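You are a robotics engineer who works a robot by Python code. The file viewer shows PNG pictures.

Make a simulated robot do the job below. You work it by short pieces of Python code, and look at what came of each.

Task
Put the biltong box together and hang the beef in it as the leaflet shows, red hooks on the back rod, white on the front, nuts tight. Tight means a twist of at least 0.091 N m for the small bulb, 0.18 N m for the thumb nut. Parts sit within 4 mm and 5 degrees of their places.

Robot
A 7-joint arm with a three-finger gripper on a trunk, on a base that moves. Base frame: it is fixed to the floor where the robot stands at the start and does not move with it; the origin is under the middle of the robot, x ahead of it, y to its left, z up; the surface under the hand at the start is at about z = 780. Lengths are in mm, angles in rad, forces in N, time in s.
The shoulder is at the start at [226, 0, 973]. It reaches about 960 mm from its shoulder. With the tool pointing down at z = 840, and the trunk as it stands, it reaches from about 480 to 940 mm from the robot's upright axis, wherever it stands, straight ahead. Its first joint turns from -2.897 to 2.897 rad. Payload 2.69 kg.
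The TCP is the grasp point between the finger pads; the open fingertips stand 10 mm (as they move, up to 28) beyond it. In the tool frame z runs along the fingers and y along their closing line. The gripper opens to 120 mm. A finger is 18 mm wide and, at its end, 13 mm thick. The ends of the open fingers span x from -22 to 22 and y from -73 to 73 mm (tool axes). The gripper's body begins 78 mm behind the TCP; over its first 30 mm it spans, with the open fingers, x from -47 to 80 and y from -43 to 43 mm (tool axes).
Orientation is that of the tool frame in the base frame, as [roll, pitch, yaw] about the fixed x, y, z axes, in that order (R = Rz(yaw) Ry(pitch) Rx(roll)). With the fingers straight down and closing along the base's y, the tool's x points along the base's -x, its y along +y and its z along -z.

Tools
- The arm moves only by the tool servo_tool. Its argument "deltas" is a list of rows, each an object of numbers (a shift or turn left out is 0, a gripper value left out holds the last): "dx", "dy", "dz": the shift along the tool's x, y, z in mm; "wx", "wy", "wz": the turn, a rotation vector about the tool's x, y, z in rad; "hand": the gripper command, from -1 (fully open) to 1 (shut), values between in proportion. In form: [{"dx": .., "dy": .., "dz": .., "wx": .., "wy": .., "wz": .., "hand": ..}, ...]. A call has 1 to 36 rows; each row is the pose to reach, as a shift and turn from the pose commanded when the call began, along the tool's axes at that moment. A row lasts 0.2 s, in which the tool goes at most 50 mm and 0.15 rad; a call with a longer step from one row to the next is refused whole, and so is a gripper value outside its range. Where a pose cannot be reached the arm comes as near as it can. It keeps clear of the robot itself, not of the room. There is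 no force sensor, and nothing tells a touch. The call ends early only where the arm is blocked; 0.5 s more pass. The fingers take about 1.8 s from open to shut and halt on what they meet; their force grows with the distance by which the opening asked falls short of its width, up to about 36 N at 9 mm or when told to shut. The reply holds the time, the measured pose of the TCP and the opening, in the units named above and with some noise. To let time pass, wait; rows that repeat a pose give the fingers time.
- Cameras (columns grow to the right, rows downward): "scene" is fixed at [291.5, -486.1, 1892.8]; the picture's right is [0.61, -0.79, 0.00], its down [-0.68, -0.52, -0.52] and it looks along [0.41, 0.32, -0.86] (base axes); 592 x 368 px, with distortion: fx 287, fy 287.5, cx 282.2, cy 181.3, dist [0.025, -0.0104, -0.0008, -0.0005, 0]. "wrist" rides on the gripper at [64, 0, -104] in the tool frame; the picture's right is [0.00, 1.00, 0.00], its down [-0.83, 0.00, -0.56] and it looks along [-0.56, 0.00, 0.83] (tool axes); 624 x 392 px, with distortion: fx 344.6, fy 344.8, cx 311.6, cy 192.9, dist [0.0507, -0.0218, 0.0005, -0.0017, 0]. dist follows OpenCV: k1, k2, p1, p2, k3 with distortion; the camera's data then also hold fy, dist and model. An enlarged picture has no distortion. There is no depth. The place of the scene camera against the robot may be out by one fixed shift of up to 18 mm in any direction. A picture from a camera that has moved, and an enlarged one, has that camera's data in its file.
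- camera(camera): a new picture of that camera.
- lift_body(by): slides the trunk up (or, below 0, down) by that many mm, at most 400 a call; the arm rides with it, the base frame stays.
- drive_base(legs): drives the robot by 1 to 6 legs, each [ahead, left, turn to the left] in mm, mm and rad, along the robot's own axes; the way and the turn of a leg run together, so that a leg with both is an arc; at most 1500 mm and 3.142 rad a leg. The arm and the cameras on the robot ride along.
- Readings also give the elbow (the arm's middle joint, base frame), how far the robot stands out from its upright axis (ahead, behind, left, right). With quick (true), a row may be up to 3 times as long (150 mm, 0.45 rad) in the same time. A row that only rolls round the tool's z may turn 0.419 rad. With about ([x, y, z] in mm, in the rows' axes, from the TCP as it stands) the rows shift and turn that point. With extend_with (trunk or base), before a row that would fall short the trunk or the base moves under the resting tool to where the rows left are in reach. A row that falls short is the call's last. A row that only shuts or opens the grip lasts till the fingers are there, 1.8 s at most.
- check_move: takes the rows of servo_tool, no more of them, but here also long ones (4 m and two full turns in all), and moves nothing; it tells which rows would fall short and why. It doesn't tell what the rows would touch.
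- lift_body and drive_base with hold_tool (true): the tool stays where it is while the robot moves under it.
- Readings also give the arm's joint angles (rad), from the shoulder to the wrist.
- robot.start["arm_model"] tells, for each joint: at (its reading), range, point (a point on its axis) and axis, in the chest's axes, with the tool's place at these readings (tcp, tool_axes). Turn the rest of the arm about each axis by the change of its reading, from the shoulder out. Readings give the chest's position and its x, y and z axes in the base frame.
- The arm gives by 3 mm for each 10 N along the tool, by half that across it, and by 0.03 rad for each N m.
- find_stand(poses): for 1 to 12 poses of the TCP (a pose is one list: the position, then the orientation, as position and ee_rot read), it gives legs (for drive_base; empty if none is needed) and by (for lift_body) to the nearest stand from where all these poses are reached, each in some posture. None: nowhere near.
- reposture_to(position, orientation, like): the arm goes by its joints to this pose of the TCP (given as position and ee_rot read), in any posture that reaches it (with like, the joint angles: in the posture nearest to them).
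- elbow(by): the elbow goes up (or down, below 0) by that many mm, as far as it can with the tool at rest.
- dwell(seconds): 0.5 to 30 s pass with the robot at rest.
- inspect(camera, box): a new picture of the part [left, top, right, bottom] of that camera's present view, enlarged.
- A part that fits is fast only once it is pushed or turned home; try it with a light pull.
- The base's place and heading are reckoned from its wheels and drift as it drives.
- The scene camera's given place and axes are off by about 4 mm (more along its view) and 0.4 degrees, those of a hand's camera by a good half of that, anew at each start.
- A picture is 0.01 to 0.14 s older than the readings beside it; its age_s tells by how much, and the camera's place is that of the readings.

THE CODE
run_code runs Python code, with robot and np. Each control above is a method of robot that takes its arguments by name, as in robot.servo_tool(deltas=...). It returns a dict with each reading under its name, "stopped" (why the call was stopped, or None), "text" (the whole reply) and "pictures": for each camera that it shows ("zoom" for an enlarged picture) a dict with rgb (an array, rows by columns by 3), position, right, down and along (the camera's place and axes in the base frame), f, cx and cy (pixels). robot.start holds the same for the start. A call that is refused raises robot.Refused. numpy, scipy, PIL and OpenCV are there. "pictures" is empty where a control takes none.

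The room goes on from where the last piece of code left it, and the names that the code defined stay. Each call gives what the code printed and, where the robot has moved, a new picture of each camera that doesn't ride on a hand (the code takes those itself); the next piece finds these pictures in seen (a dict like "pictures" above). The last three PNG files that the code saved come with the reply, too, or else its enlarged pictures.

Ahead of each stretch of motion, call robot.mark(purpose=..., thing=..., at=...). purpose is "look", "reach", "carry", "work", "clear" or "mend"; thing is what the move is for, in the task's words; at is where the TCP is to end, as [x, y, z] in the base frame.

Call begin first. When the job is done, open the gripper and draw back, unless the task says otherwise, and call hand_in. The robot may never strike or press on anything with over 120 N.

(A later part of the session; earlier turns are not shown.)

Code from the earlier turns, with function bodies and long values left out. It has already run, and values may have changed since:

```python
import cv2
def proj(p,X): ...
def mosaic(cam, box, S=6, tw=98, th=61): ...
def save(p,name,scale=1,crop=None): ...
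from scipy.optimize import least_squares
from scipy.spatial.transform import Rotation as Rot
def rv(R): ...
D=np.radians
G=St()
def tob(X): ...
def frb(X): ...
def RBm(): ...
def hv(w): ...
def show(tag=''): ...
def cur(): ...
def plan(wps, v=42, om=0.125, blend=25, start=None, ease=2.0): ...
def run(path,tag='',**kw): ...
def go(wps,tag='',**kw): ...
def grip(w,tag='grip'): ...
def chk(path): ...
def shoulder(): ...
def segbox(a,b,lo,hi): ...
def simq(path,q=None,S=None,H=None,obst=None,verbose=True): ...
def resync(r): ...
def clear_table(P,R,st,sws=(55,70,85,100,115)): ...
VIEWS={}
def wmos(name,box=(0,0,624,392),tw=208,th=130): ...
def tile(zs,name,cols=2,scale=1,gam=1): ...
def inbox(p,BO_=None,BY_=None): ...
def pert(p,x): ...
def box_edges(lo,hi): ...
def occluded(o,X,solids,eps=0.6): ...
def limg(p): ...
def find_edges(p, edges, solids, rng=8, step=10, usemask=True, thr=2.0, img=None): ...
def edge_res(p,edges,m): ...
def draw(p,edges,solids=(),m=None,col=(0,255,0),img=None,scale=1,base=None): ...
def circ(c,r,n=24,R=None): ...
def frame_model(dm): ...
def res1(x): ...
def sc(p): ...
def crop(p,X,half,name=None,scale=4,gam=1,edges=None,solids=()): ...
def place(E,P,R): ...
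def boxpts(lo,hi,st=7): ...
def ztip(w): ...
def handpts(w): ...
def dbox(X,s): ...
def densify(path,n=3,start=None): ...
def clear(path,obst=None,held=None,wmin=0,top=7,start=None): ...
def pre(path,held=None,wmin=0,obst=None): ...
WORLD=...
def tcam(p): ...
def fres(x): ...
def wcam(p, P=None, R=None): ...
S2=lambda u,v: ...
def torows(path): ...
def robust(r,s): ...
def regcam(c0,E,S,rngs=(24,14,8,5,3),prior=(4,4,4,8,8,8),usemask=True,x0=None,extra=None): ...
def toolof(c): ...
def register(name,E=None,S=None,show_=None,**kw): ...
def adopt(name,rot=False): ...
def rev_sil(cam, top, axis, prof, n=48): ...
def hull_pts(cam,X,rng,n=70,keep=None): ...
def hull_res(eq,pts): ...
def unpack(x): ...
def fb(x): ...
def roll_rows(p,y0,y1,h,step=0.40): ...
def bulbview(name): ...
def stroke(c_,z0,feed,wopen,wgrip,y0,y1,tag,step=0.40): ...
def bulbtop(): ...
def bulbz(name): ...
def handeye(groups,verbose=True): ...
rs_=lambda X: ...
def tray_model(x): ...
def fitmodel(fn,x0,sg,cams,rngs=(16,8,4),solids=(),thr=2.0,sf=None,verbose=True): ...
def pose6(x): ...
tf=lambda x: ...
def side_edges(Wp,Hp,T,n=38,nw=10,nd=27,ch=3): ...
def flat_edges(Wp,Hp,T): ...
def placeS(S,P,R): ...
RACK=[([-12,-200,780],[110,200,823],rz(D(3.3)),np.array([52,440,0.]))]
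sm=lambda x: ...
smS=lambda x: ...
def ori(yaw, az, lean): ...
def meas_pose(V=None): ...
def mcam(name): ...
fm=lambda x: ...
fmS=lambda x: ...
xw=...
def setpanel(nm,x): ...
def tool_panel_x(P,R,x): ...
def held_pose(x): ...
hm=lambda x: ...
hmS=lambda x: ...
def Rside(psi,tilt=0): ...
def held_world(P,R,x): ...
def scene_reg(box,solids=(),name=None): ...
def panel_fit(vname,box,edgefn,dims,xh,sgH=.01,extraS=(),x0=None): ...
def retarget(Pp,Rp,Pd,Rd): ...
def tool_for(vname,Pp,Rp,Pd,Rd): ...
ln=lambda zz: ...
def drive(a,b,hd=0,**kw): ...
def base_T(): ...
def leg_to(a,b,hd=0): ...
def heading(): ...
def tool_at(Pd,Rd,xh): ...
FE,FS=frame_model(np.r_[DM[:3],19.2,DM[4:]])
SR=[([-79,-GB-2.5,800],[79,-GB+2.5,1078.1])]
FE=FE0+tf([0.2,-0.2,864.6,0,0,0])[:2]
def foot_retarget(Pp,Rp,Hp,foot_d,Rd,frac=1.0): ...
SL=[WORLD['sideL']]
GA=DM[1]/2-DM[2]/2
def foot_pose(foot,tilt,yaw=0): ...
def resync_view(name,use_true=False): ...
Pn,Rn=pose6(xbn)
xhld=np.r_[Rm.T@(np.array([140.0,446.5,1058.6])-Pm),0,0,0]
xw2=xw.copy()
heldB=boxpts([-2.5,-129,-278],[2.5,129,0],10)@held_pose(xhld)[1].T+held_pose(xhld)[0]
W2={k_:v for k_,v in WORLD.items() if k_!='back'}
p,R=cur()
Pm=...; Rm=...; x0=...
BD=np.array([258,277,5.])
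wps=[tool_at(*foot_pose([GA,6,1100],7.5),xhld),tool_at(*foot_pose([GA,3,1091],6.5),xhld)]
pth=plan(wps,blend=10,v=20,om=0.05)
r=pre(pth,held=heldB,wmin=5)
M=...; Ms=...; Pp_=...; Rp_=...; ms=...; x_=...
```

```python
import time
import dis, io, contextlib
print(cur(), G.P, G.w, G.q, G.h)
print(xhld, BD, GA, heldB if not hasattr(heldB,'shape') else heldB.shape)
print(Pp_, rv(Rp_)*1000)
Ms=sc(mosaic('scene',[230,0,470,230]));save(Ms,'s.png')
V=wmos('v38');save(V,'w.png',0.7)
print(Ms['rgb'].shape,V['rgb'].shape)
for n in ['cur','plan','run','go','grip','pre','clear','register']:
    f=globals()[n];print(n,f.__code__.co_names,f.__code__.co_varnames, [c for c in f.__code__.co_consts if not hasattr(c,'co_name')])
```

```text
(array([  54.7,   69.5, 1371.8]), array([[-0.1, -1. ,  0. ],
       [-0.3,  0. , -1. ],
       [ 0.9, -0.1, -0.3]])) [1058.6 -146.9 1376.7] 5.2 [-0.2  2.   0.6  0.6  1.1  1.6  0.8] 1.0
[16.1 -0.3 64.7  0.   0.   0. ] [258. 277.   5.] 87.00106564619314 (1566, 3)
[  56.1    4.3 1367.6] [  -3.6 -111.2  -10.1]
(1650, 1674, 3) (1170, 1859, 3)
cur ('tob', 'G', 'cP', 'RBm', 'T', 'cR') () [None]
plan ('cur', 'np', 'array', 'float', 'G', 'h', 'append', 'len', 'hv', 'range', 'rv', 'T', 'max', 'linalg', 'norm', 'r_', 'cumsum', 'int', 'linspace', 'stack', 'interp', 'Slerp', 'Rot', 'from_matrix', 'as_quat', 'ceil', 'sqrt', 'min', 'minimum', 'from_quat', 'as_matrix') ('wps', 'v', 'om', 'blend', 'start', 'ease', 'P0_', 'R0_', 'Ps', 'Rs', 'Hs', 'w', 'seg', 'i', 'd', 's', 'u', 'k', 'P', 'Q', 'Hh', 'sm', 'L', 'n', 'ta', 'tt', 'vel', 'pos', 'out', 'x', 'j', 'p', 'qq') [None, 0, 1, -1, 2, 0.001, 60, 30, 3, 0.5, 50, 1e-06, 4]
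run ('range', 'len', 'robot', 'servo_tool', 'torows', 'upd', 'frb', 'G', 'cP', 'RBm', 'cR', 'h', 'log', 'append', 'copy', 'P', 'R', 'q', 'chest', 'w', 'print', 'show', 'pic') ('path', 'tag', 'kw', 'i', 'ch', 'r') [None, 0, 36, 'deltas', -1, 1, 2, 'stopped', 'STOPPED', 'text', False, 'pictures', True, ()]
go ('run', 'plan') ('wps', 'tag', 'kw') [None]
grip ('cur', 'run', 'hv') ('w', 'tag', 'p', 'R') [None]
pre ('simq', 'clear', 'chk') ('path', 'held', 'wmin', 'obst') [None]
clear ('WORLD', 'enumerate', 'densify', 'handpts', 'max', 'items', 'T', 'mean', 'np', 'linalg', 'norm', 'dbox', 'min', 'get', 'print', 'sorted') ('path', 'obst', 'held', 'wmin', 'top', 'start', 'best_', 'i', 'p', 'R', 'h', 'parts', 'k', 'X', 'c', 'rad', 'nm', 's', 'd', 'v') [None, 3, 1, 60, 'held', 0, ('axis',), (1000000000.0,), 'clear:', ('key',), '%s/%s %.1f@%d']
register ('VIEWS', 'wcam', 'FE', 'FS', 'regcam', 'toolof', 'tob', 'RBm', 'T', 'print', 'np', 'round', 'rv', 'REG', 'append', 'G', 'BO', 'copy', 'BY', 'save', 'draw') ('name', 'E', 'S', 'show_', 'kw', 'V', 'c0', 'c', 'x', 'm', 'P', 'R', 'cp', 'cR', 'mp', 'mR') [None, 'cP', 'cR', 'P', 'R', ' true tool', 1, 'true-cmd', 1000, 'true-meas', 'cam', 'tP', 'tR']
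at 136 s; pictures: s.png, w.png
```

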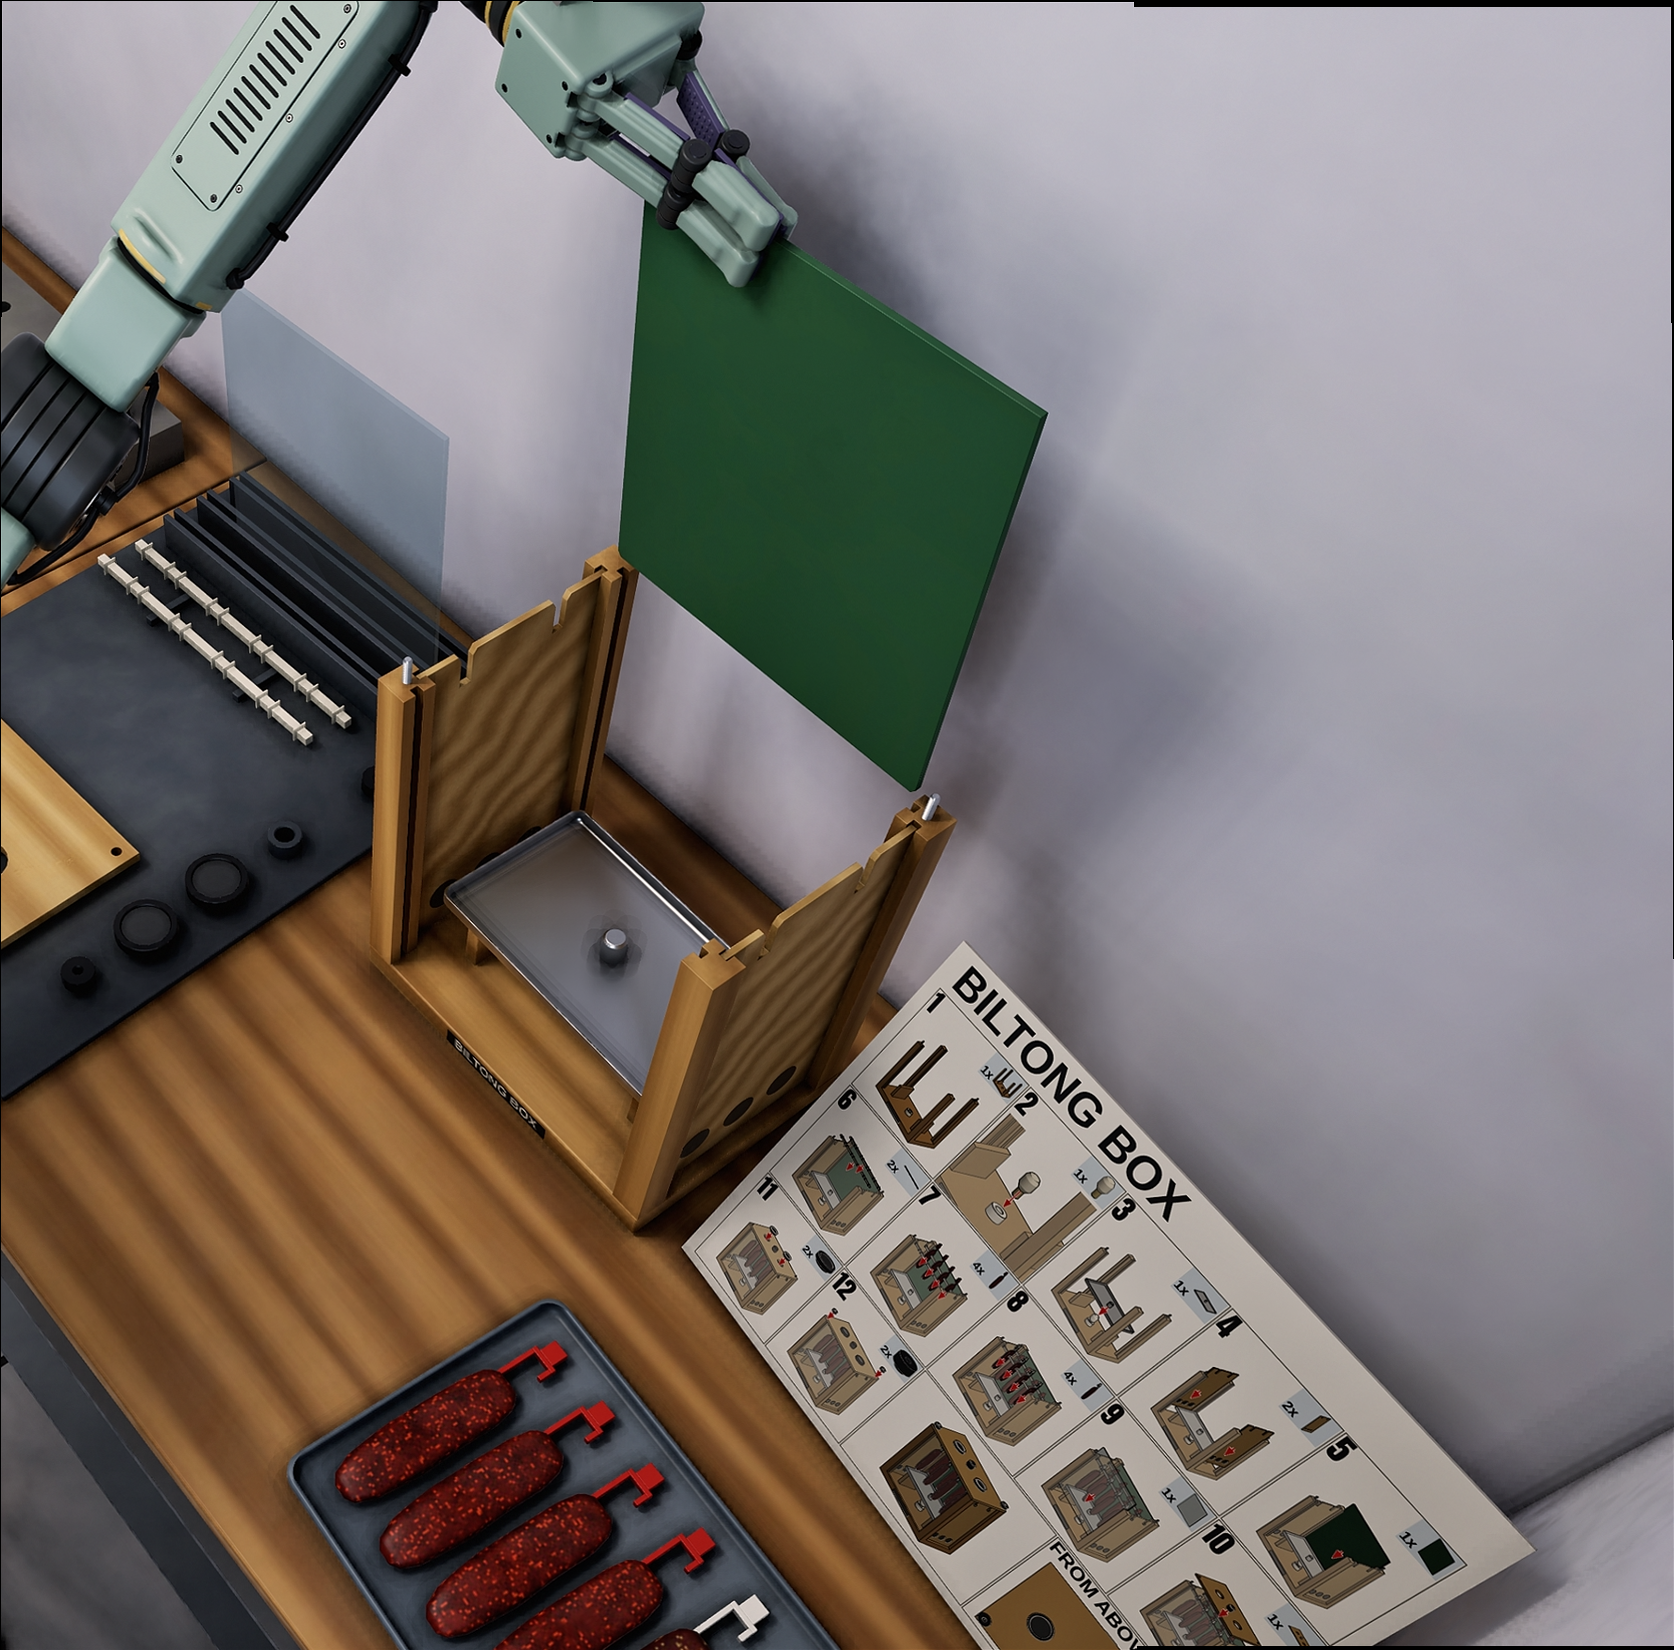

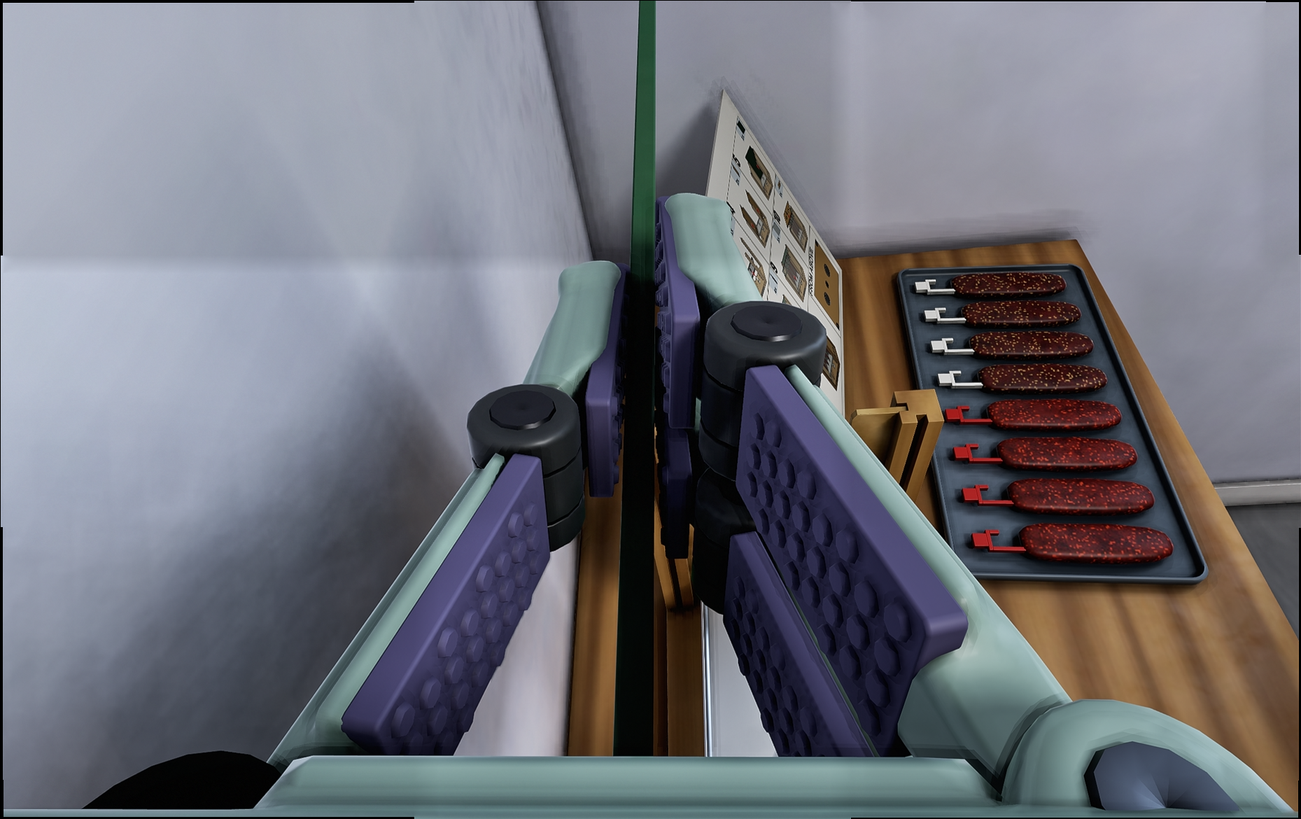

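```python
Pp2,Rp2,x2,Ms,E2,S2,ms=panel_fit('v38',[285,10,410,200],flat_edges,BD,xhld,sgH=.3,extraS=SR+SL)
Pavg=(Pp_+Pp2)/2;Ravg=Rot.from_matrix([Rp_,Rp2]).mean().as_matrix()
Pd,Rd=foot_pose([GA,0,1083.5],5.5)
Pt,Rt=foot_retarget(Pavg,Ravg,277,[GA,0,1083.5],Rd)
print(Pt, cur()[0], rv(Rt@cur()[1].T)*1000)
path=plan([(Pt,Rt)],v=10,om=.03)
r=pre(path,held=heldB);print(r['text'][:300])
tile([crop(Ms,[87,129,1085],40,scale=6),crop(Ms,[87,-129,1085],40,scale=6)],'s.png')
```

```text
reg n=93 med=0.29 in=0.82 x=[ 1.   0.7  1.   0.6 -4.3 -4.5] sd=[2.1 2.7 1.7 5.3 3.3 3.2]
 true tool [  55.7   70.2 1372.8] true-cmd [1.  0.7 1. ] [ 0.6 -4.3 -4.5] true-meas [1.7 2.7 1.5] [-1.2 -2.2 -0.9]
reg n=596 med=0.22 in=0.90 x=[ 0.4 -0.2 -0.2 -0.  -0.1  0.5] sd=[0.5 0.5 0.5 0.4 0.4 0.4]
 scene shift px [-0.1  0.2]
fit [102, 228] [0.1, 0.25] [-0.038, 0.659, -0.69, -3.508, 6.879, -5.968, 276.852] sd [0.036, 0.173, 0.123, 1.092, 0.657, 0.389, 0.255]
top [56.24, 4.38, 1367.45] foot [[85.54, -125.75, 1092.69], [88.22, 132.23, 1091.92]]
[  58.4   65.1 1363.7] [  54.7   69.5 1371.8] [ 3.1 15.1 10.3]
sim: rows 3 maxerr 0.0 0.000 forearm axis clear 229 FL row 2 margins [2.64, 0.2, 1.93, 0.55, 1.77, 0.42, 2.18] q [-0.22, 1.95, 0.64, 0.61, 1.09, 1.58, 0.8] E [-209.  339. 1188.]
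clear: ['held/BR 1.2@2', 'held/BL 2.0@2', 'held/studB 4.7@2', 'held/sideL 8.5@2', 'held/sideR 9.5@2', 'held/wall 100.5@2', 'held/FL 156.9@2']
check: every row is in reach
every row is in reach
at 136 s; pictures: scene, s.png
```

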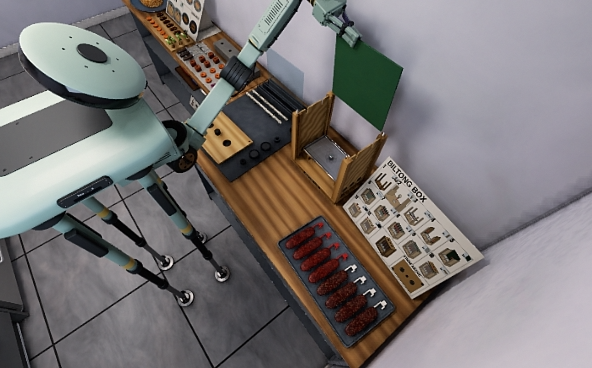

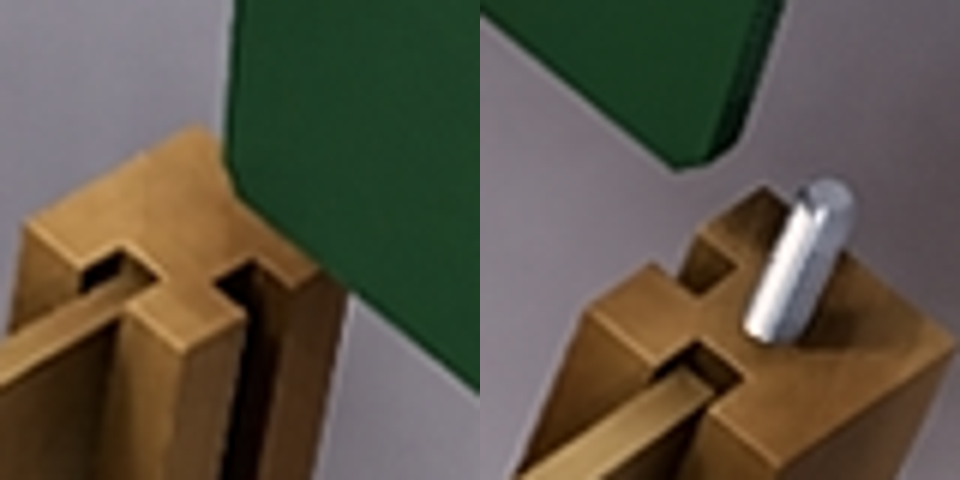

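```python
robot.mark(purpose='carry',thing='back panel',at=frb([87,65,1085]).tolist())
run(path,'over')
V=wmos('v39')
Pp2,Rp2,x2,Ms,E2,S2,ms=panel_fit('v39',[285,10,410,200],flat_edges,BD,xhld,sgH=.3,extraS=SR+SL)
tile([crop(Ms,[87,129,1085],30,scale=8),crop(Ms,[87,-129,1085],30,scale=8)],'s.png')
save(V,'w.png',1,crop=(700,500,1450,1100))
```

```text
over t=137.4 tcp(box) [  57.4   64.  1363.7] err [-1.  -1.1 -0.1] rerr(mrad) [ 1.7 -5.  -0.7] w=5.2 q=[-0.22, 1.95, 0.64, 0.61, 1.09, 1.58, 0.81] E [-212.  337. 1188.] chestz 1034 stop=None
reg n=104 med=0.38 in=0.76 x=[ 1.5  1.2  2.   0.4 -6.7 -7.4] sd=[2.1 2.7 1.6 5.3 3.3 3.7]
 true tool [  60.    66.3 1365.8] true-cmd [1.6 1.2 2.1] [ 0.4 -6.7 -7.4] true-meas [2.6 2.3 2.1] [-1.3 -1.7 -6.6]
reg n=590 med=0.22 in=0.89 x=[ 0.4 -0.2 -0.2 -0.  -0.1  0.5] sd=[0.5 0.5 0.5 0.4 0.4 0.4]
 scene shift px [-0.1  0.2]
fit [148, 209] [0.16, 0.27] [0.036, 0.192, -1.617, -4.25, 11.697, -6.502, 276.689] sd [0.035, 0.167, 0.125, 1.089, 0.335, 0.363, 0.276]
top [61.0, -0.01, 1359.37] foot [[86.36, -129.32, 1083.99], [87.28, 128.68, 1083.79]]
at 137 s; pictures: scene, s.png, w.png
```

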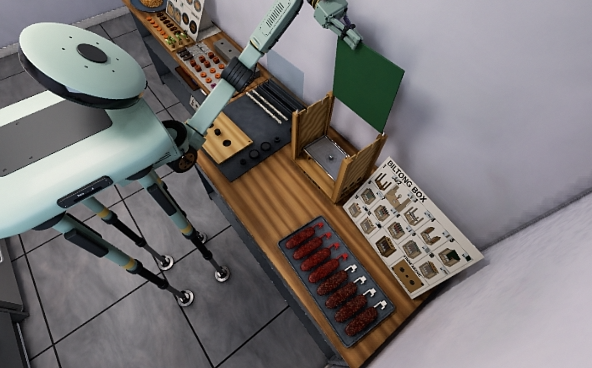

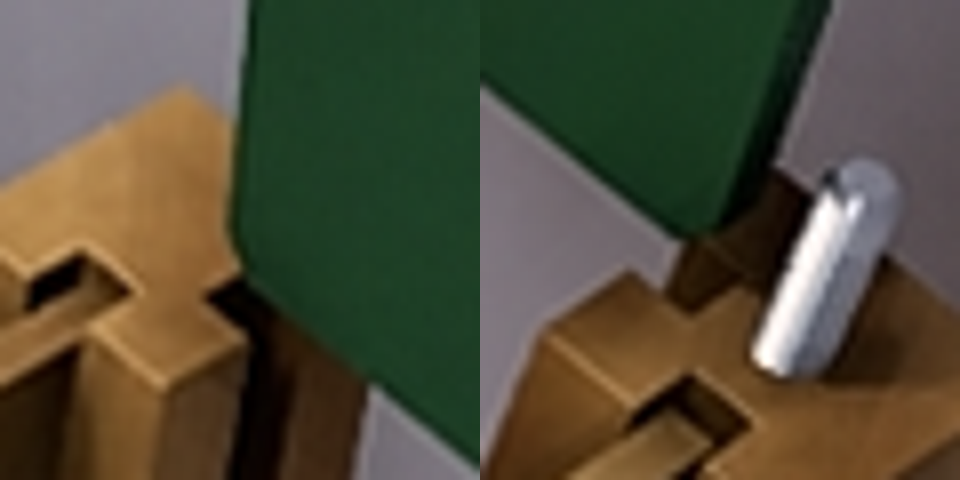

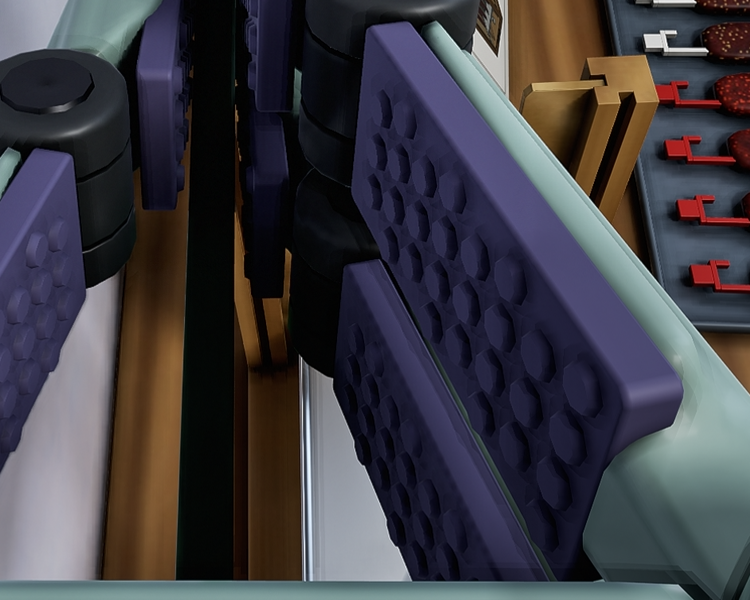

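```python
Pref,Rref=Pp2.copy(),Rp2.copy();cref=cur()
def panel_cmd(z,tilt,da=0,db=0):
    Pd,Rd=foot_pose([GA+da,db,z],tilt);dR=Rd@Rref.T;f=Pref+Rref@[0,0,-277]
    return np.array([GA+da,db,z])+dR@(cref[0]-f),dR@cref[1]
w1=panel_cmd(1082,5.2);w2=panel_cmd(1075,4.4)
path=plan([w1,w2],v=4,om=.01,blend=2)
print(len(path));r=pre(path,held=None)
if 'every row' in r['text']:
    run(path,'ease')
    V=wmos('v40')
    Pp2,Rp2,x2,Ms,E2,S2,ms=panel_fit('v40',[285,10,410,200],flat_edges,BD,xhld,sgH=.3,extraS=SR+SL)
    tile([crop(Ms,[87,129,1085],30,scale=8),crop(Ms,[87,-129,1085],30,scale=8)],'s.png')
```

```text
5
sim: rows 5 maxerr 0.0 0.000 forearm axis clear 227 FL row 4 margins [2.64, 0.22, 1.92, 0.58, 1.77, 0.43, 2.2] q [-0.22, 1.93, 0.64, 0.62, 1.09, 1.57, 0.8] E [-207.  340. 1183.]
clear: []
check: every row is in reach
ease t=138.7 tcp(box) [  61.3   66.  1357.8] err [-1.7  0.9  2.1] rerr(mrad) [-14.2  -5.5   4.7] w=5.2 q=[-0.23, 1.93, 0.64, 0.63, 1.09, 1.56, 0.79] E [-205.  343. 1180.] chestz 1035 stop=None
reg n=98 med=0.34 in=0.84 x=[ 1.  -0.2  4.1 -5.4 -8.9 -7.4] sd=[2.1 2.7 1.6 5.3 3.3 3.9]
 true tool [  64.2   64.4 1360.2] true-cmd [ 1.2 -0.7  4.6] [-5.4 -8.9 -7.4] true-meas [ 2.9 -1.7  2.4] [  8.8  -3.5 -12.1]
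reg n=590 med=0.22 in=0.90 x=[ 0.4 -0.2 -0.2 -0.  -0.1  0.5] sd=[0.5 0.5 0.5 0.4 0.4 0.4]
 scene shift px [-0.1  0.1]
fit [93, 147] [0.16, 0.34] [-0.009, 1.212, -0.819, -15.035, 7.782, -5.302, 276.882] sd [0.034, 0.217, 0.132, 1.329, 0.846, 0.41, 0.27]
top [65.37, -0.92, 1354.88] foot [[88.43, -134.4, 1081.1], [88.13, 123.56, 1076.87]]
at 139 s; pictures: scene, s.png
```

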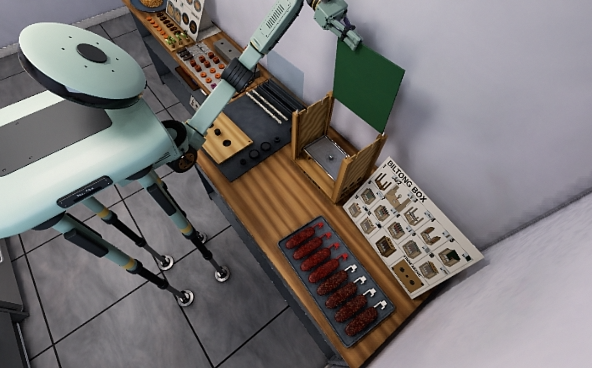

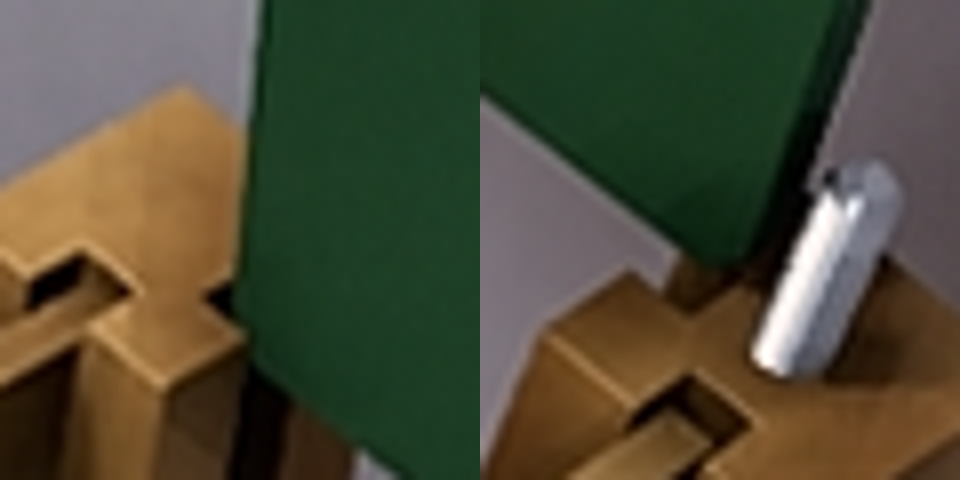

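```python
robot.mark(purpose='mend',thing='back panel',at=frb([60,65,1362]).tolist())
w1=panel_cmd(1082,4.6,da=-1.0)
path=plan([w1],v=5,om=.01);print(len(path),w1[0])
r=chk(path)
if 'every row' in r['text']:
    run(path,'lift')
    V=wmos('v41')
    Pp2,Rp2,x2,Ms,E2,S2,ms=panel_fit('v41',[285,10,410,200],flat_edges,BD,xhld,sgH=.3,extraS=SR+SL)
    tile([crop(Ms,[87,129,1085],30,scale=8),crop(Ms,[87,-129,1085],30,scale=8)],'s.png')
```

```text
4 [  61.    65.1 1362.6]
check: every row is in reach
lift t=139.8 tcp(box) [  60.6   65.5 1361.9] err [-0.4  0.3 -0.7] rerr(mrad) [4.1 1.3 4. ] w=5.2 q=[-0.21, 1.96, 0.65, 0.58, 1.09, 1.58, 0.8] E [-210.  336. 1190.] chestz 1034 stop=None
reg n=103 med=0.40 in=0.85 x=[ 1.9  0.2  0.3  1.  -1.1 -5.6] sd=[2.1 2.7 1.6 5.3 3.3 3.6]
 true tool [  62.5   65.3 1362.8] true-cmd [1.5 0.2 0.3] [ 1.  -1.1 -5.6] true-meas [ 1.9 -0.1  1. ] [-3.1 -2.4 -9.6]
reg n=595 med=0.22 in=0.91 x=[ 0.4 -0.2 -0.2  0.  -0.1  0.5] sd=[0.5 0.5 0.5 0.4 0.4 0.4]
 scene shift px [-0.1  0.2]
fit [80, 193] [0.23, 0.22] [-0.029, 1.01, 0.305, -6.904, 4.972, -2.151, 276.895] sd [0.036, 0.176, 0.123, 1.128, 1.161, 0.432, 0.293]
top [63.75, -0.15, 1358.19] foot [[87.01, -129.49, 1082.43], [85.46, 128.51, 1081.98]]
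at 140 s; pictures: scene, s.png
```

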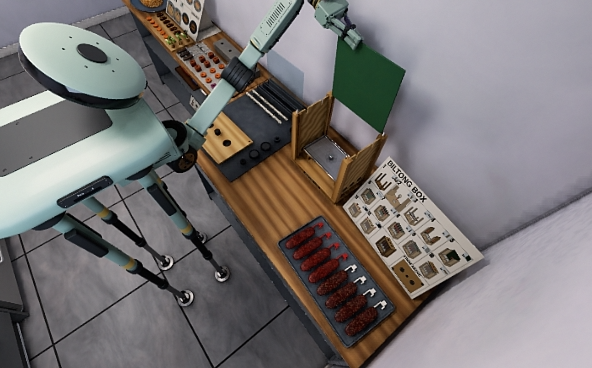

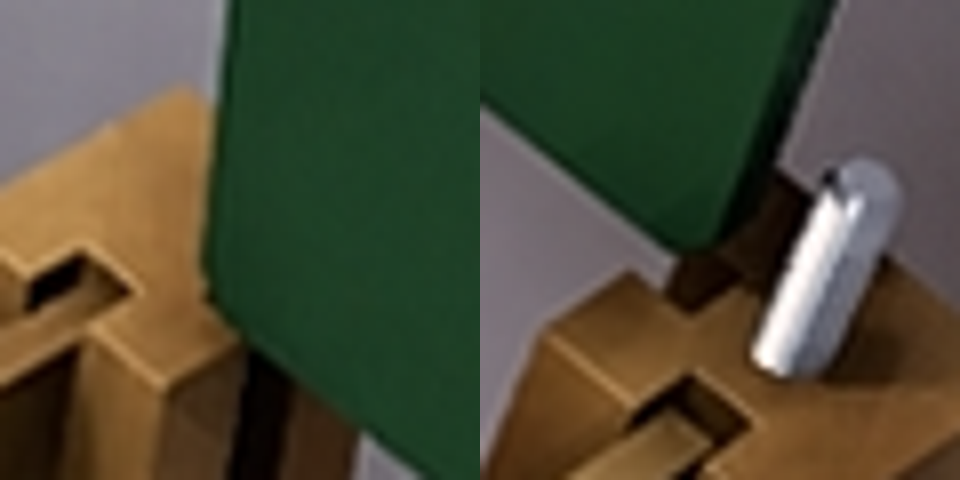

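```python
ps=[robot.camera(camera='wrist')['pictures']['wrist'] for i in range(4)]
print([np.round(p['position'],2).tolist() for p in ps])
for v in ['v37','v38','v39','v40','v41']:
    V=VIEWS[v];Pm,Rm=meas_pose(V);Pq,Rq=held_world(Pm,Rm,xhld)
    Pc,Rc=held_world(tob(V['cP']),RBm().T@V['cR'],xhld)
    print(v,'meas',np.round([Pq+Rq@[0,s*129,-277] for s in(-1,1)],2).tolist(),'cmd',np.round([Pc+Rc@[0,s*129,-277] for s in(-1,1)],2).tolist())
tile([draw(crop(Ms,[87,129,1085],30,scale=8),E2,S2+FS),draw(crop(Ms,[87,-129,1085],30,scale=8),E2,S2+FS),draw(crop(Ms,[87,129,1085],30,scale=8),FE,S2+FS),draw(crop(Ms,[87,-129,1085],30,scale=8),FE,S2+FS)],'s.png')
```

```text
[[1076.3, -73.0, 1458.9], [1076.3, -73.0, 1458.9], [1076.3, -73.0, 1458.9], [1076.3, -73.0, 1458.9]]
v37 meas [[86.41, -126.65, 1091.39], [87.02, 131.34, 1091.92]] cmd [[86.89, -126.0, 1091.99], [86.89, 132.0, 1091.99]]
v38 meas [[86.41, -126.65, 1091.39], [87.02, 131.34, 1091.92]] cmd [[86.89, -126.0, 1091.99], [86.89, 132.0, 1091.99]]
v39 meas [[88.62, -129.13, 1082.92], [86.19, 128.85, 1084.14]] cmd [[88.36, -129.21, 1082.87], [85.71, 128.78, 1083.68]]
v40 meas [[89.97, -131.57, 1078.9], [85.64, 126.38, 1076.31]] cmd [[88.96, -128.88, 1074.15], [85.41, 129.09, 1075.22]]
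v41 meas [[87.71, -127.42, 1079.57], [83.42, 130.53, 1081.45]] cmd [[87.97, -128.88, 1081.16], [84.41, 129.09, 1082.22]]
at 140 s; pictures: s.png
```

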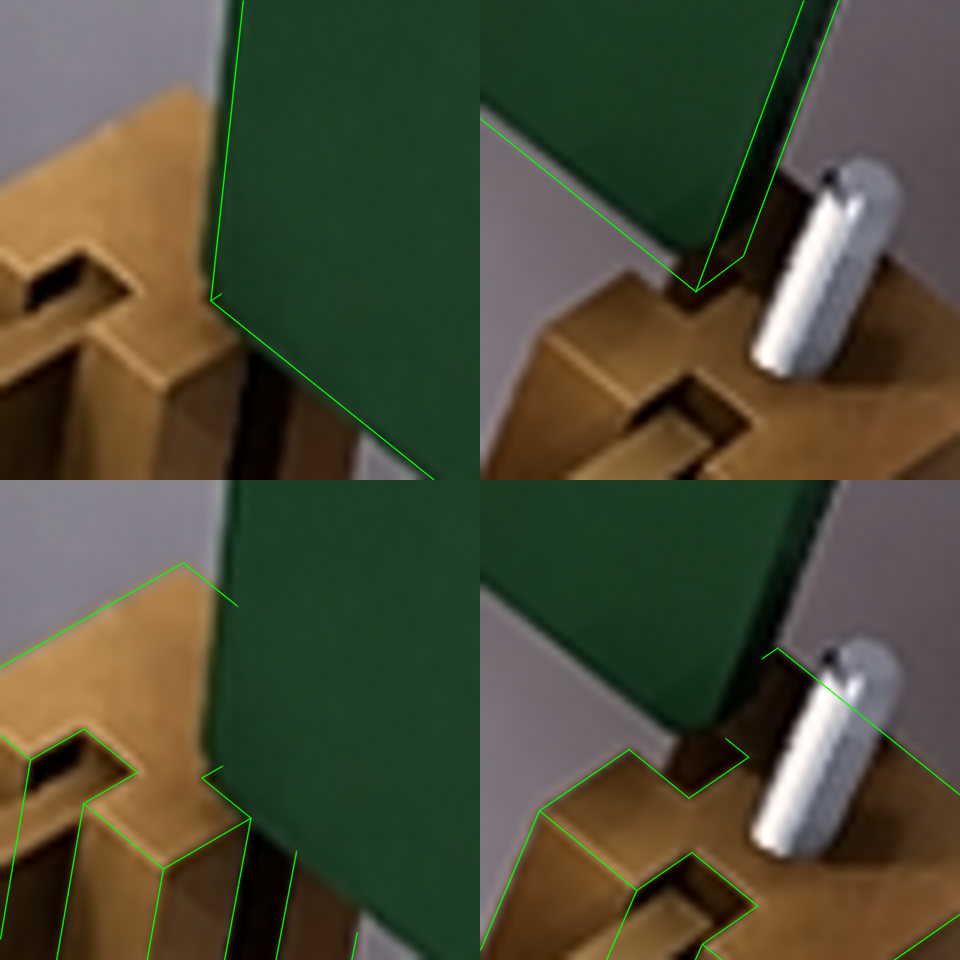

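```python
from scipy.ndimage import map_coordinates
def green_edges(M,P_,R_,W=258,H=277,T=5,rng=6):
    im=M['rgb'].astype(float);g=im[...,1]-(im[...,0]+im[...,2])/2;lum=im.mean(2)
    L={'left':([-T/2,W/2,-25],[-T/2,W/2,-H+8]),'bot':([-T/2,W/2-14,-H],[-T/2,-W/2+8,-H]),'right':([T/2,-W/2,-H+25],[T/2,-W/2,-6]),'top':([T/2,-W/2+6,0],[T/2,40,0])}
    out={}
    cen=proj(M,P_+R_@[0,0,-H/2])[0]
    for k,(p,q) in L.items():
        res=[]
        for t in np.linspace(0,1,40):
            X=P_+R_@(np.array(p)*(1-t)+np.array(q)*t);u=proj(M,X)[0];d=proj(M,X+R_@(np.array(q)-p)*.01)[0]-u;n=np.array([d[1],-d[0]])/np.linalg.norm(d)
            if n@(u-cen)<0:n=-n
            s=np.arange(-rng,rng+.01,.25);pr=np.mean([map_coordinates(lum,[(u[1]+s*n[1]+o*n[0]),(u[0]+s*n[0]-o*n[1])],order=1) for o in(-2,-1,0,1,2)],0)
            lo,hi=pr[6:12].mean(),pr[-8:].mean()
            if hi-lo<40: continue
            i=np.where(pr>(lo+hi)/2)[0];i=i[i>8][0];e=np.interp((lo+hi)/2,pr[i-1:i+1],s[i-1:i+1]);res.append((t,e,*(u+e*n)))
        out[k]=np.array(res)
        if len(res)>3: print(k,len(res),'offs at ends',np.round(np.polyval(np.polyfit(out[k][:,0],out[k][:,1],1),[0,1]),2),'t',np.round(out[k][[0,-1],0],2))
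    return out,L
oe,LL=green_edges(Ms,Pp2,Rp2)
print(Ms['f'])
save(draw(Ms,E2,S2+FS),'s.png')
```

```text
left 40 offs at ends [2.  1.9] t [0. 1.]
bot 38 offs at ends [ 0.8 -1.6] t [0.1 1. ]
right 26 offs at ends [-0.3  0.5] t [0. 1.]
top 22 offs at ends [ 0.9 -0.6] t [0. 1.]
1744.6
at 140 s; pictures: s.png
```

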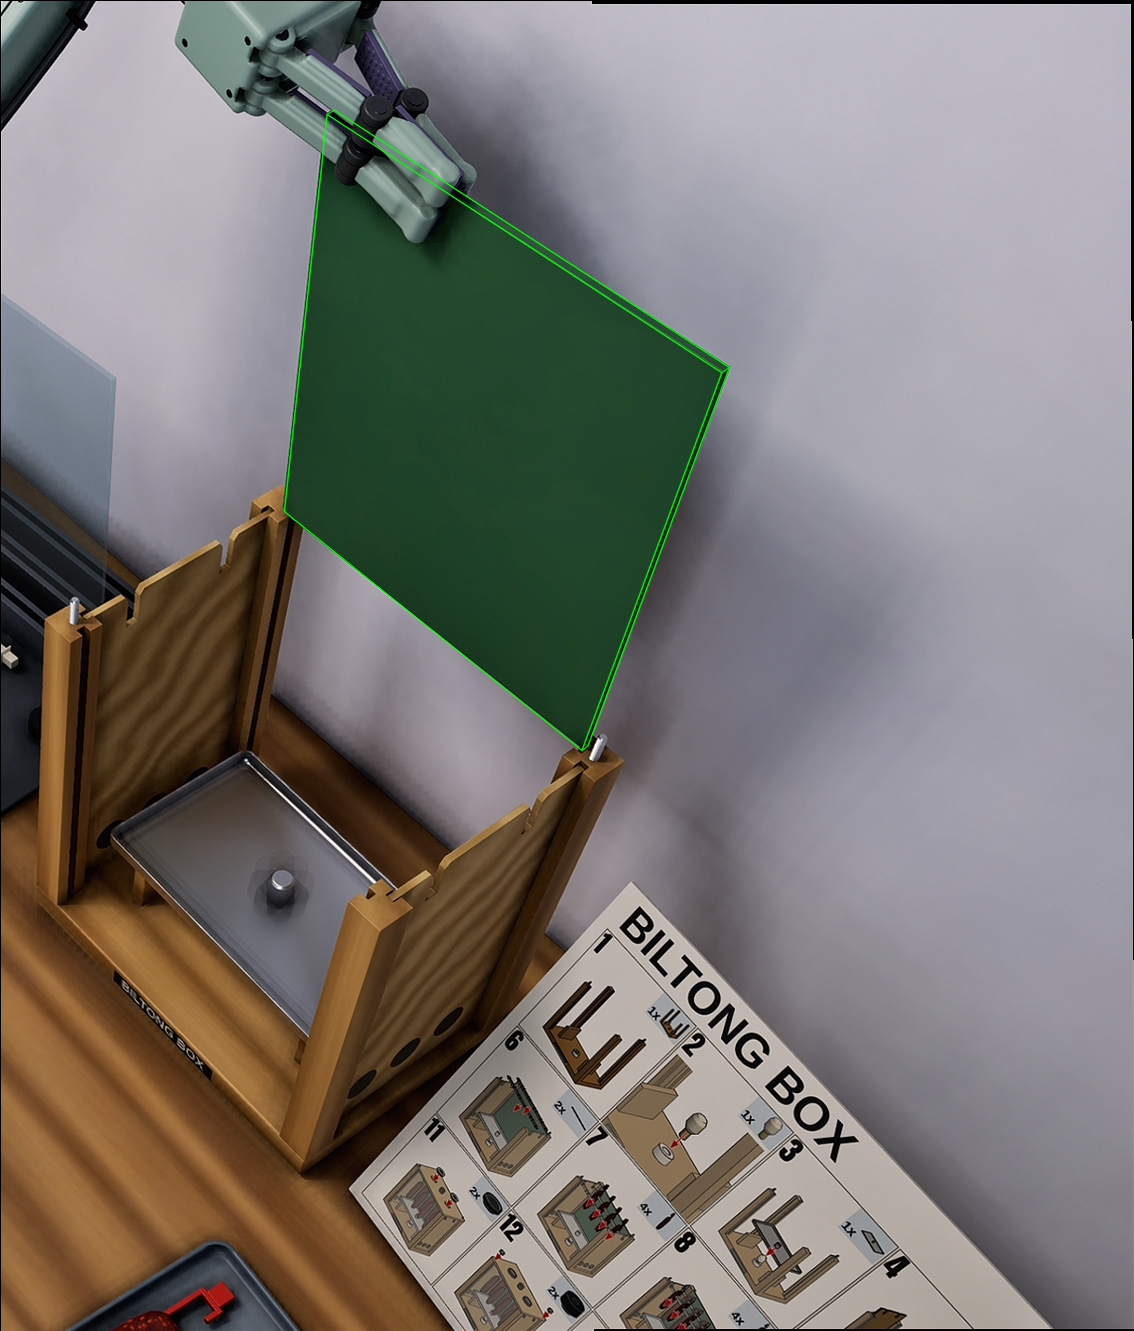

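```python
def sil_fit(M,oe,P_,R_,W0=258.5,H0=277,T=5,sW=.7,sH=.7,zfoot=None,sz=1.0):
    def pz(x): return P_+x[:3],Rot.from_rotvec(x[3:6]/1000).as_matrix()@R_
    def f(x):
        P,R=pz(x);W,H=x[6:8]
        L={'left':([-T/2,W/2,0],[-T/2,W/2,-H]),'bot':([-T/2,W/2,-H],[-T/2,-W/2,-H]),'right':([T/2,-W/2,-H],[T/2,-W/2,0]),'top':([T/2,-W/2,0],[T/2,W/2,0])}
        r=[]
        for k,(p,q) in L.items():
            if len(oe[k])<4: continue
            a,b=proj(M,[P+R@p,P+R@q]);d=(b-a)/np.linalg.norm(b-a);n=np.array([d[1],-d[0]]);r.append(robust((oe[k][:,2:]-a)@n,.7)/np.sqrt(len(oe[k])/4)/.25)
        r.append([(W-W0)/sW,(H-H0)/sH]);r.append(x[:3]/5);r.append(x[3:6]/15)
        if zfoot is not None: r.append([((P+R@[0,0,-H])[2]-zfoot)/sz])
        return np.concatenate(r)
    so=least_squares(f,np.r_[np.zeros(6),W0,H0]);x=so.x;P,R=pz(x)
    cor=[P+R@[0,s*x[6]/2,-x[7]] for s in(-1,1)]
    print('cost %.1f'%so.cost,np.round(x,2).tolist(),'top',np.round(P,2).tolist(),'foot',np.round(cor,2).tolist());return P,R,x
for zf in (None,1081,1082,1083,1084):
    Pn,Rn,xn=sil_fit(Ms,oe,Pp2,Rp2,zfoot=zf,sz=.2)
```

```text
cost 0.7 [0.59, 0.75, -0.62, 1.28, -0.83, 8.3, 258.38, 277.04] top [64.34, 0.6, 1357.57] foot [[88.92, -128.38, 1081.52], [85.22, 129.97, 1081.4]]
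cost 0.8 [1.01, 1.03, -0.95, 1.22, -0.7, 8.35, 258.52, 277.16] top [64.76, 0.88, 1357.24] foot [[89.32, -128.18, 1081.08], [85.6, 130.31, 1080.94]]
cost 0.8 [0.11, 0.43, -0.24, 1.35, -0.97, 8.26, 258.21, 276.9] top [63.86, 0.28, 1357.95] foot [[88.46, -128.6, 1082.04], [84.77, 129.59, 1081.94]]
cost 1.3 [-0.79, -0.17, 0.48, 1.47, -1.24, 8.17, 257.9, 276.64] top [62.96, -0.32, 1358.67] foot [[87.6, -129.01, 1083.01], [83.94, 128.87, 1082.94]]
cost 2.2 [-1.69, -0.77, 1.19, 1.6, -1.51, 8.07, 257.6, 276.37] top [62.06, -0.92, 1359.38] foot [[86.74, -129.42, 1083.97], [83.11, 128.15, 1083.93]]
at 140 s; pictures: none, as the robot has not moved
```

```python
Pref,Rref,xn=sil_fit(Ms,oe,Pp2,Rp2,zfoot=1081.6,sz=.7);cref=cur()
w1=panel_cmd(1082.2,4.6)
path=plan([w1],v=5,om=.01);print(len(path),w1[0]-cref[0],rv(w1[1]@cref[1].T)*1000)
def meas_panel(zf=None,sz=.7,name=None):
    global Ms,oe
    Ms=scene_reg([285,10,410,200],SR+SL);dR=cur()[1]@cref[1].T;Pg=cur()[0]+dR@(Pref-cref[0]);Rg=dR@Rref
    if zf is None: zf=(Pg+Rg@[0,0,-277])[2]
    oe,_=green_edges(Ms,Pg,Rg,rng=8);out=sil_fit(Ms,oe,Pg,Rg,zfoot=zf,sz=sz)
    tile([crop(Ms,[87,129,1085],30,scale=8),crop(Ms,[87,-129,1085],30,scale=8)],'s.png');return out
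r=chk(path)
if 'every row' in r['text']:
    run(path,'yaw');Pn,Rn,xn=meas_panel()
```

```text
cost 0.7 [0.49, 0.68, -0.54, 1.3, -0.86, 8.29, 258.34, 277.01] top [64.24, 0.54, 1357.65] foot [[88.82, -128.42, 1081.63], [85.12, 129.89, 1081.52]]
4 [ 1.5 -0.5  0.7] [  0.4   1.9 -14.3]
check: every row is in reach
yaw t=141.1 tcp(box) [  63.3   65.9 1362.9] err [ 0.8  1.2 -0.4] rerr(mrad) [-3.2  0.8  1.2] w=5.2 q=[-0.18, 1.98, 0.65, 0.51, 1.09, 1.61, 0.84] E [-214.  326. 1194.] chestz 1034 stop=None
reg n=603 med=0.22 in=0.91 x=[ 0.4 -0.2 -0.2  0.  -0.1  0.5] sd=[0.5 0.5 0.5 0.4 0.4 0.4]
 scene shift px [-0.1  0.2]
left 40 offs at ends [ 0.1 -1.7] t [0. 1.]
bot 38 offs at ends [-0.8 -1.5] t [0.1 1. ]
right 20 offs at ends [ 1.9 -0.7] t [0. 1.]
top 18 offs at ends [2.4 1.5] t [0. 1.]
cost 0.7 [0.61, 0.88, 0.36, -5.73, -0.52, -3.06, 258.65, 277.23] top [65.39, 0.88, 1358.67] foot [[87.37, -130.09, 1083.09], [88.17, 128.55, 1081.6]]
at 141 s; pictures: scene, s.png
```

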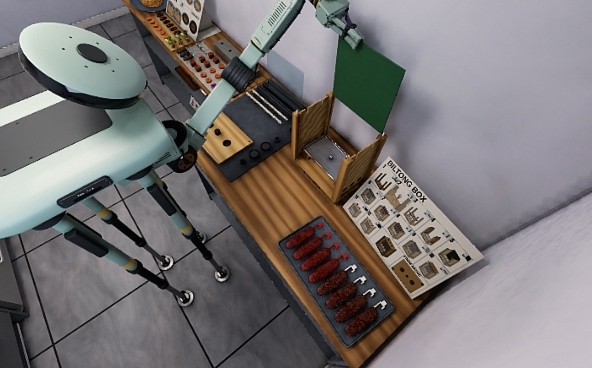

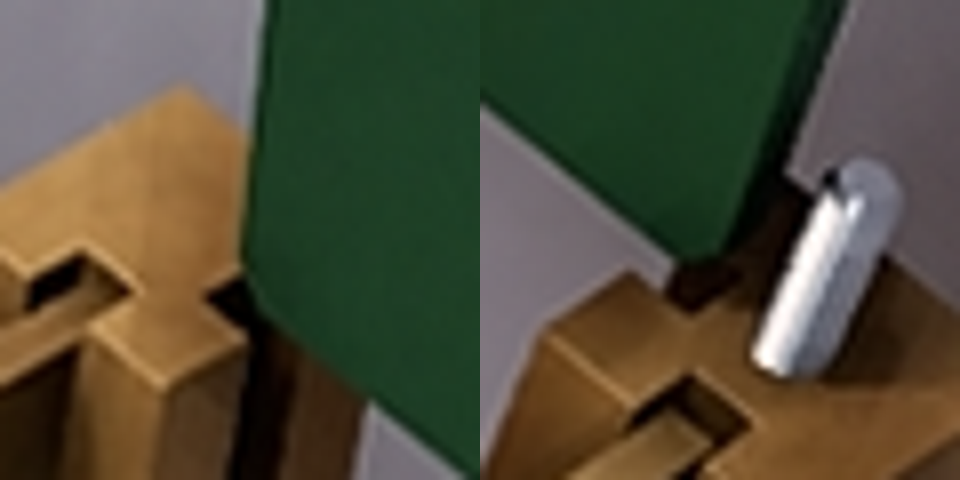

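```python
robot.mark(purpose='carry',thing='back panel',at=frb([87,65,1085]).tolist())
Pref,Rref=Pn,Rn;cref=cur()
def blendp(w,f): 
    return w[0]*f+cref[0]*(1-f),Rot.from_rotvec(rv(w[1]@cref[1].T)*f).as_matrix()@cref[1]
w1=blendp(panel_cmd(1082.3,4.55),.75);w2=(w1[0]+[0.2,0,-6.5],w1[1])
path=plan([w1,w2],v=3,om=.01,blend=1);print(len(path),w1[0]-cref[0],rv(w1[1]@cref[1].T)*1000)
r=chk(path)
if 'every row' in r['text']:
    run(path,'in');Pn,Rn,xn=meas_panel(sz=2)
```

```text
5 [-0.4 -0.7  0.1] [4.3 1.  2.3]
check: every row is in reach
in t=142.4 tcp(box) [  62.8   63.5 1356.8] err [ 0.5 -0.4 -0.1] rerr(mrad) [ 1.5 -1.2  1.1] w=5.2 q=[-0.2, 1.96, 0.65, 0.56, 1.09, 1.6, 0.82] E [-210.  329. 1189.] chestz 1034 stop=None
reg n=593 med=0.22 in=0.91 x=[ 0.4 -0.1 -0.2 -0.  -0.1  0.5] sd=[0.5 0.5 0.5 0.4 0.4 0.4]
 scene shift px [-0.1  0.2]
left 40 offs at ends [-0.3  0.4] t [0. 1.]
bot 39 offs at ends [-1.1  0.2] t [0. 1.]
right 18 offs at ends [-0.2  1.4] t [0. 1.]
top 22 offs at ends [-2.2  1.2] t [0. 1.]
cost 2.9 [-0.25, -0.66, -0.11, 4.64, -2.51, -0.68, 258.52, 276.99] top [65.07, -0.44, 1351.88] foot [[87.65, -128.84, 1075.41], [88.02, 129.68, 1076.24]]
at 142 s; pictures: scene, s.png
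```

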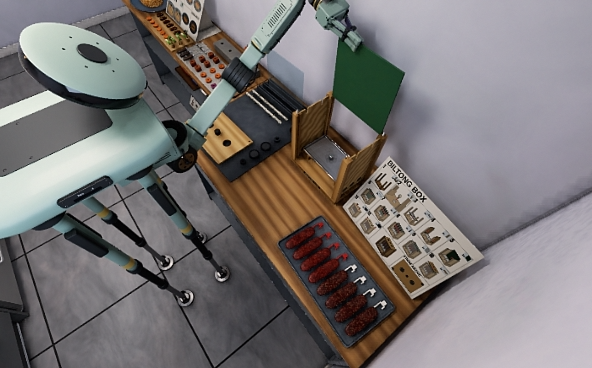

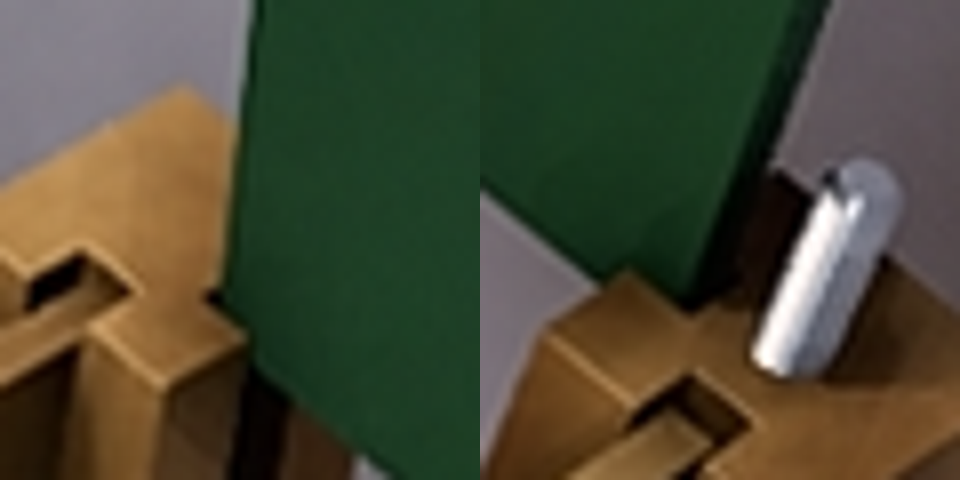

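```python
Pref,Rref=Pn,Rn;cref=cur()
sched=[(1070,3.6),(1060,2.7),(1050,1.8),(1035,.6),(1020,0),(990,0)]
wps=[panel_cmd(z,t,da=(1080.4-z)/2*np.tan(D(t))+.2) for z,t in sched]
path=plan(wps,v=12,om=.014,blend=3);print(len(path))
r=pre(path)
if 'every row' in r['text']:
    run(path,'in2')
    Ms=scene_reg([285,10,410,200],SR+SL);save(Ms,'s.png',.8)
```

```text
11
sim: rows 11 maxerr 0.0 0.000 forearm axis clear 181 rack row 10 margins [2.59, 0.21, 1.9, 0.52, 1.78, 0.41, 2.18] q [-0.27, 1.74, 0.67, 0.8, 1.09, 1.53, 0.76] E [-187.  362. 1118.]
clear: ['wrist/wall 51.4@7', 'body/wall 64.0@7', 'knuck/wall 71.0@7']
check: every row is in reach
in2 t=145.0 tcp(box) [  84.3   64.  1270.6] err [-0.4 -0.4 -1.4] rerr(mrad) [-0.3 -2.6 -1.4] w=5.2 q=[-0.27, 1.74, 0.67, 0.79, 1.08, 1.52, 0.77] E [-189.  358. 1119.] chestz 1034 stop=None
reg n=592 med=0.28 in=0.88 x=[ 0.4 -0.2 -0.2  0.   0.   0.4] sd=[0.5 0.5 0.5 0.4 0.4 0.4]
 scene shift px [-0.1  0.1]
at 145 s; pictures: scene, s.png
```

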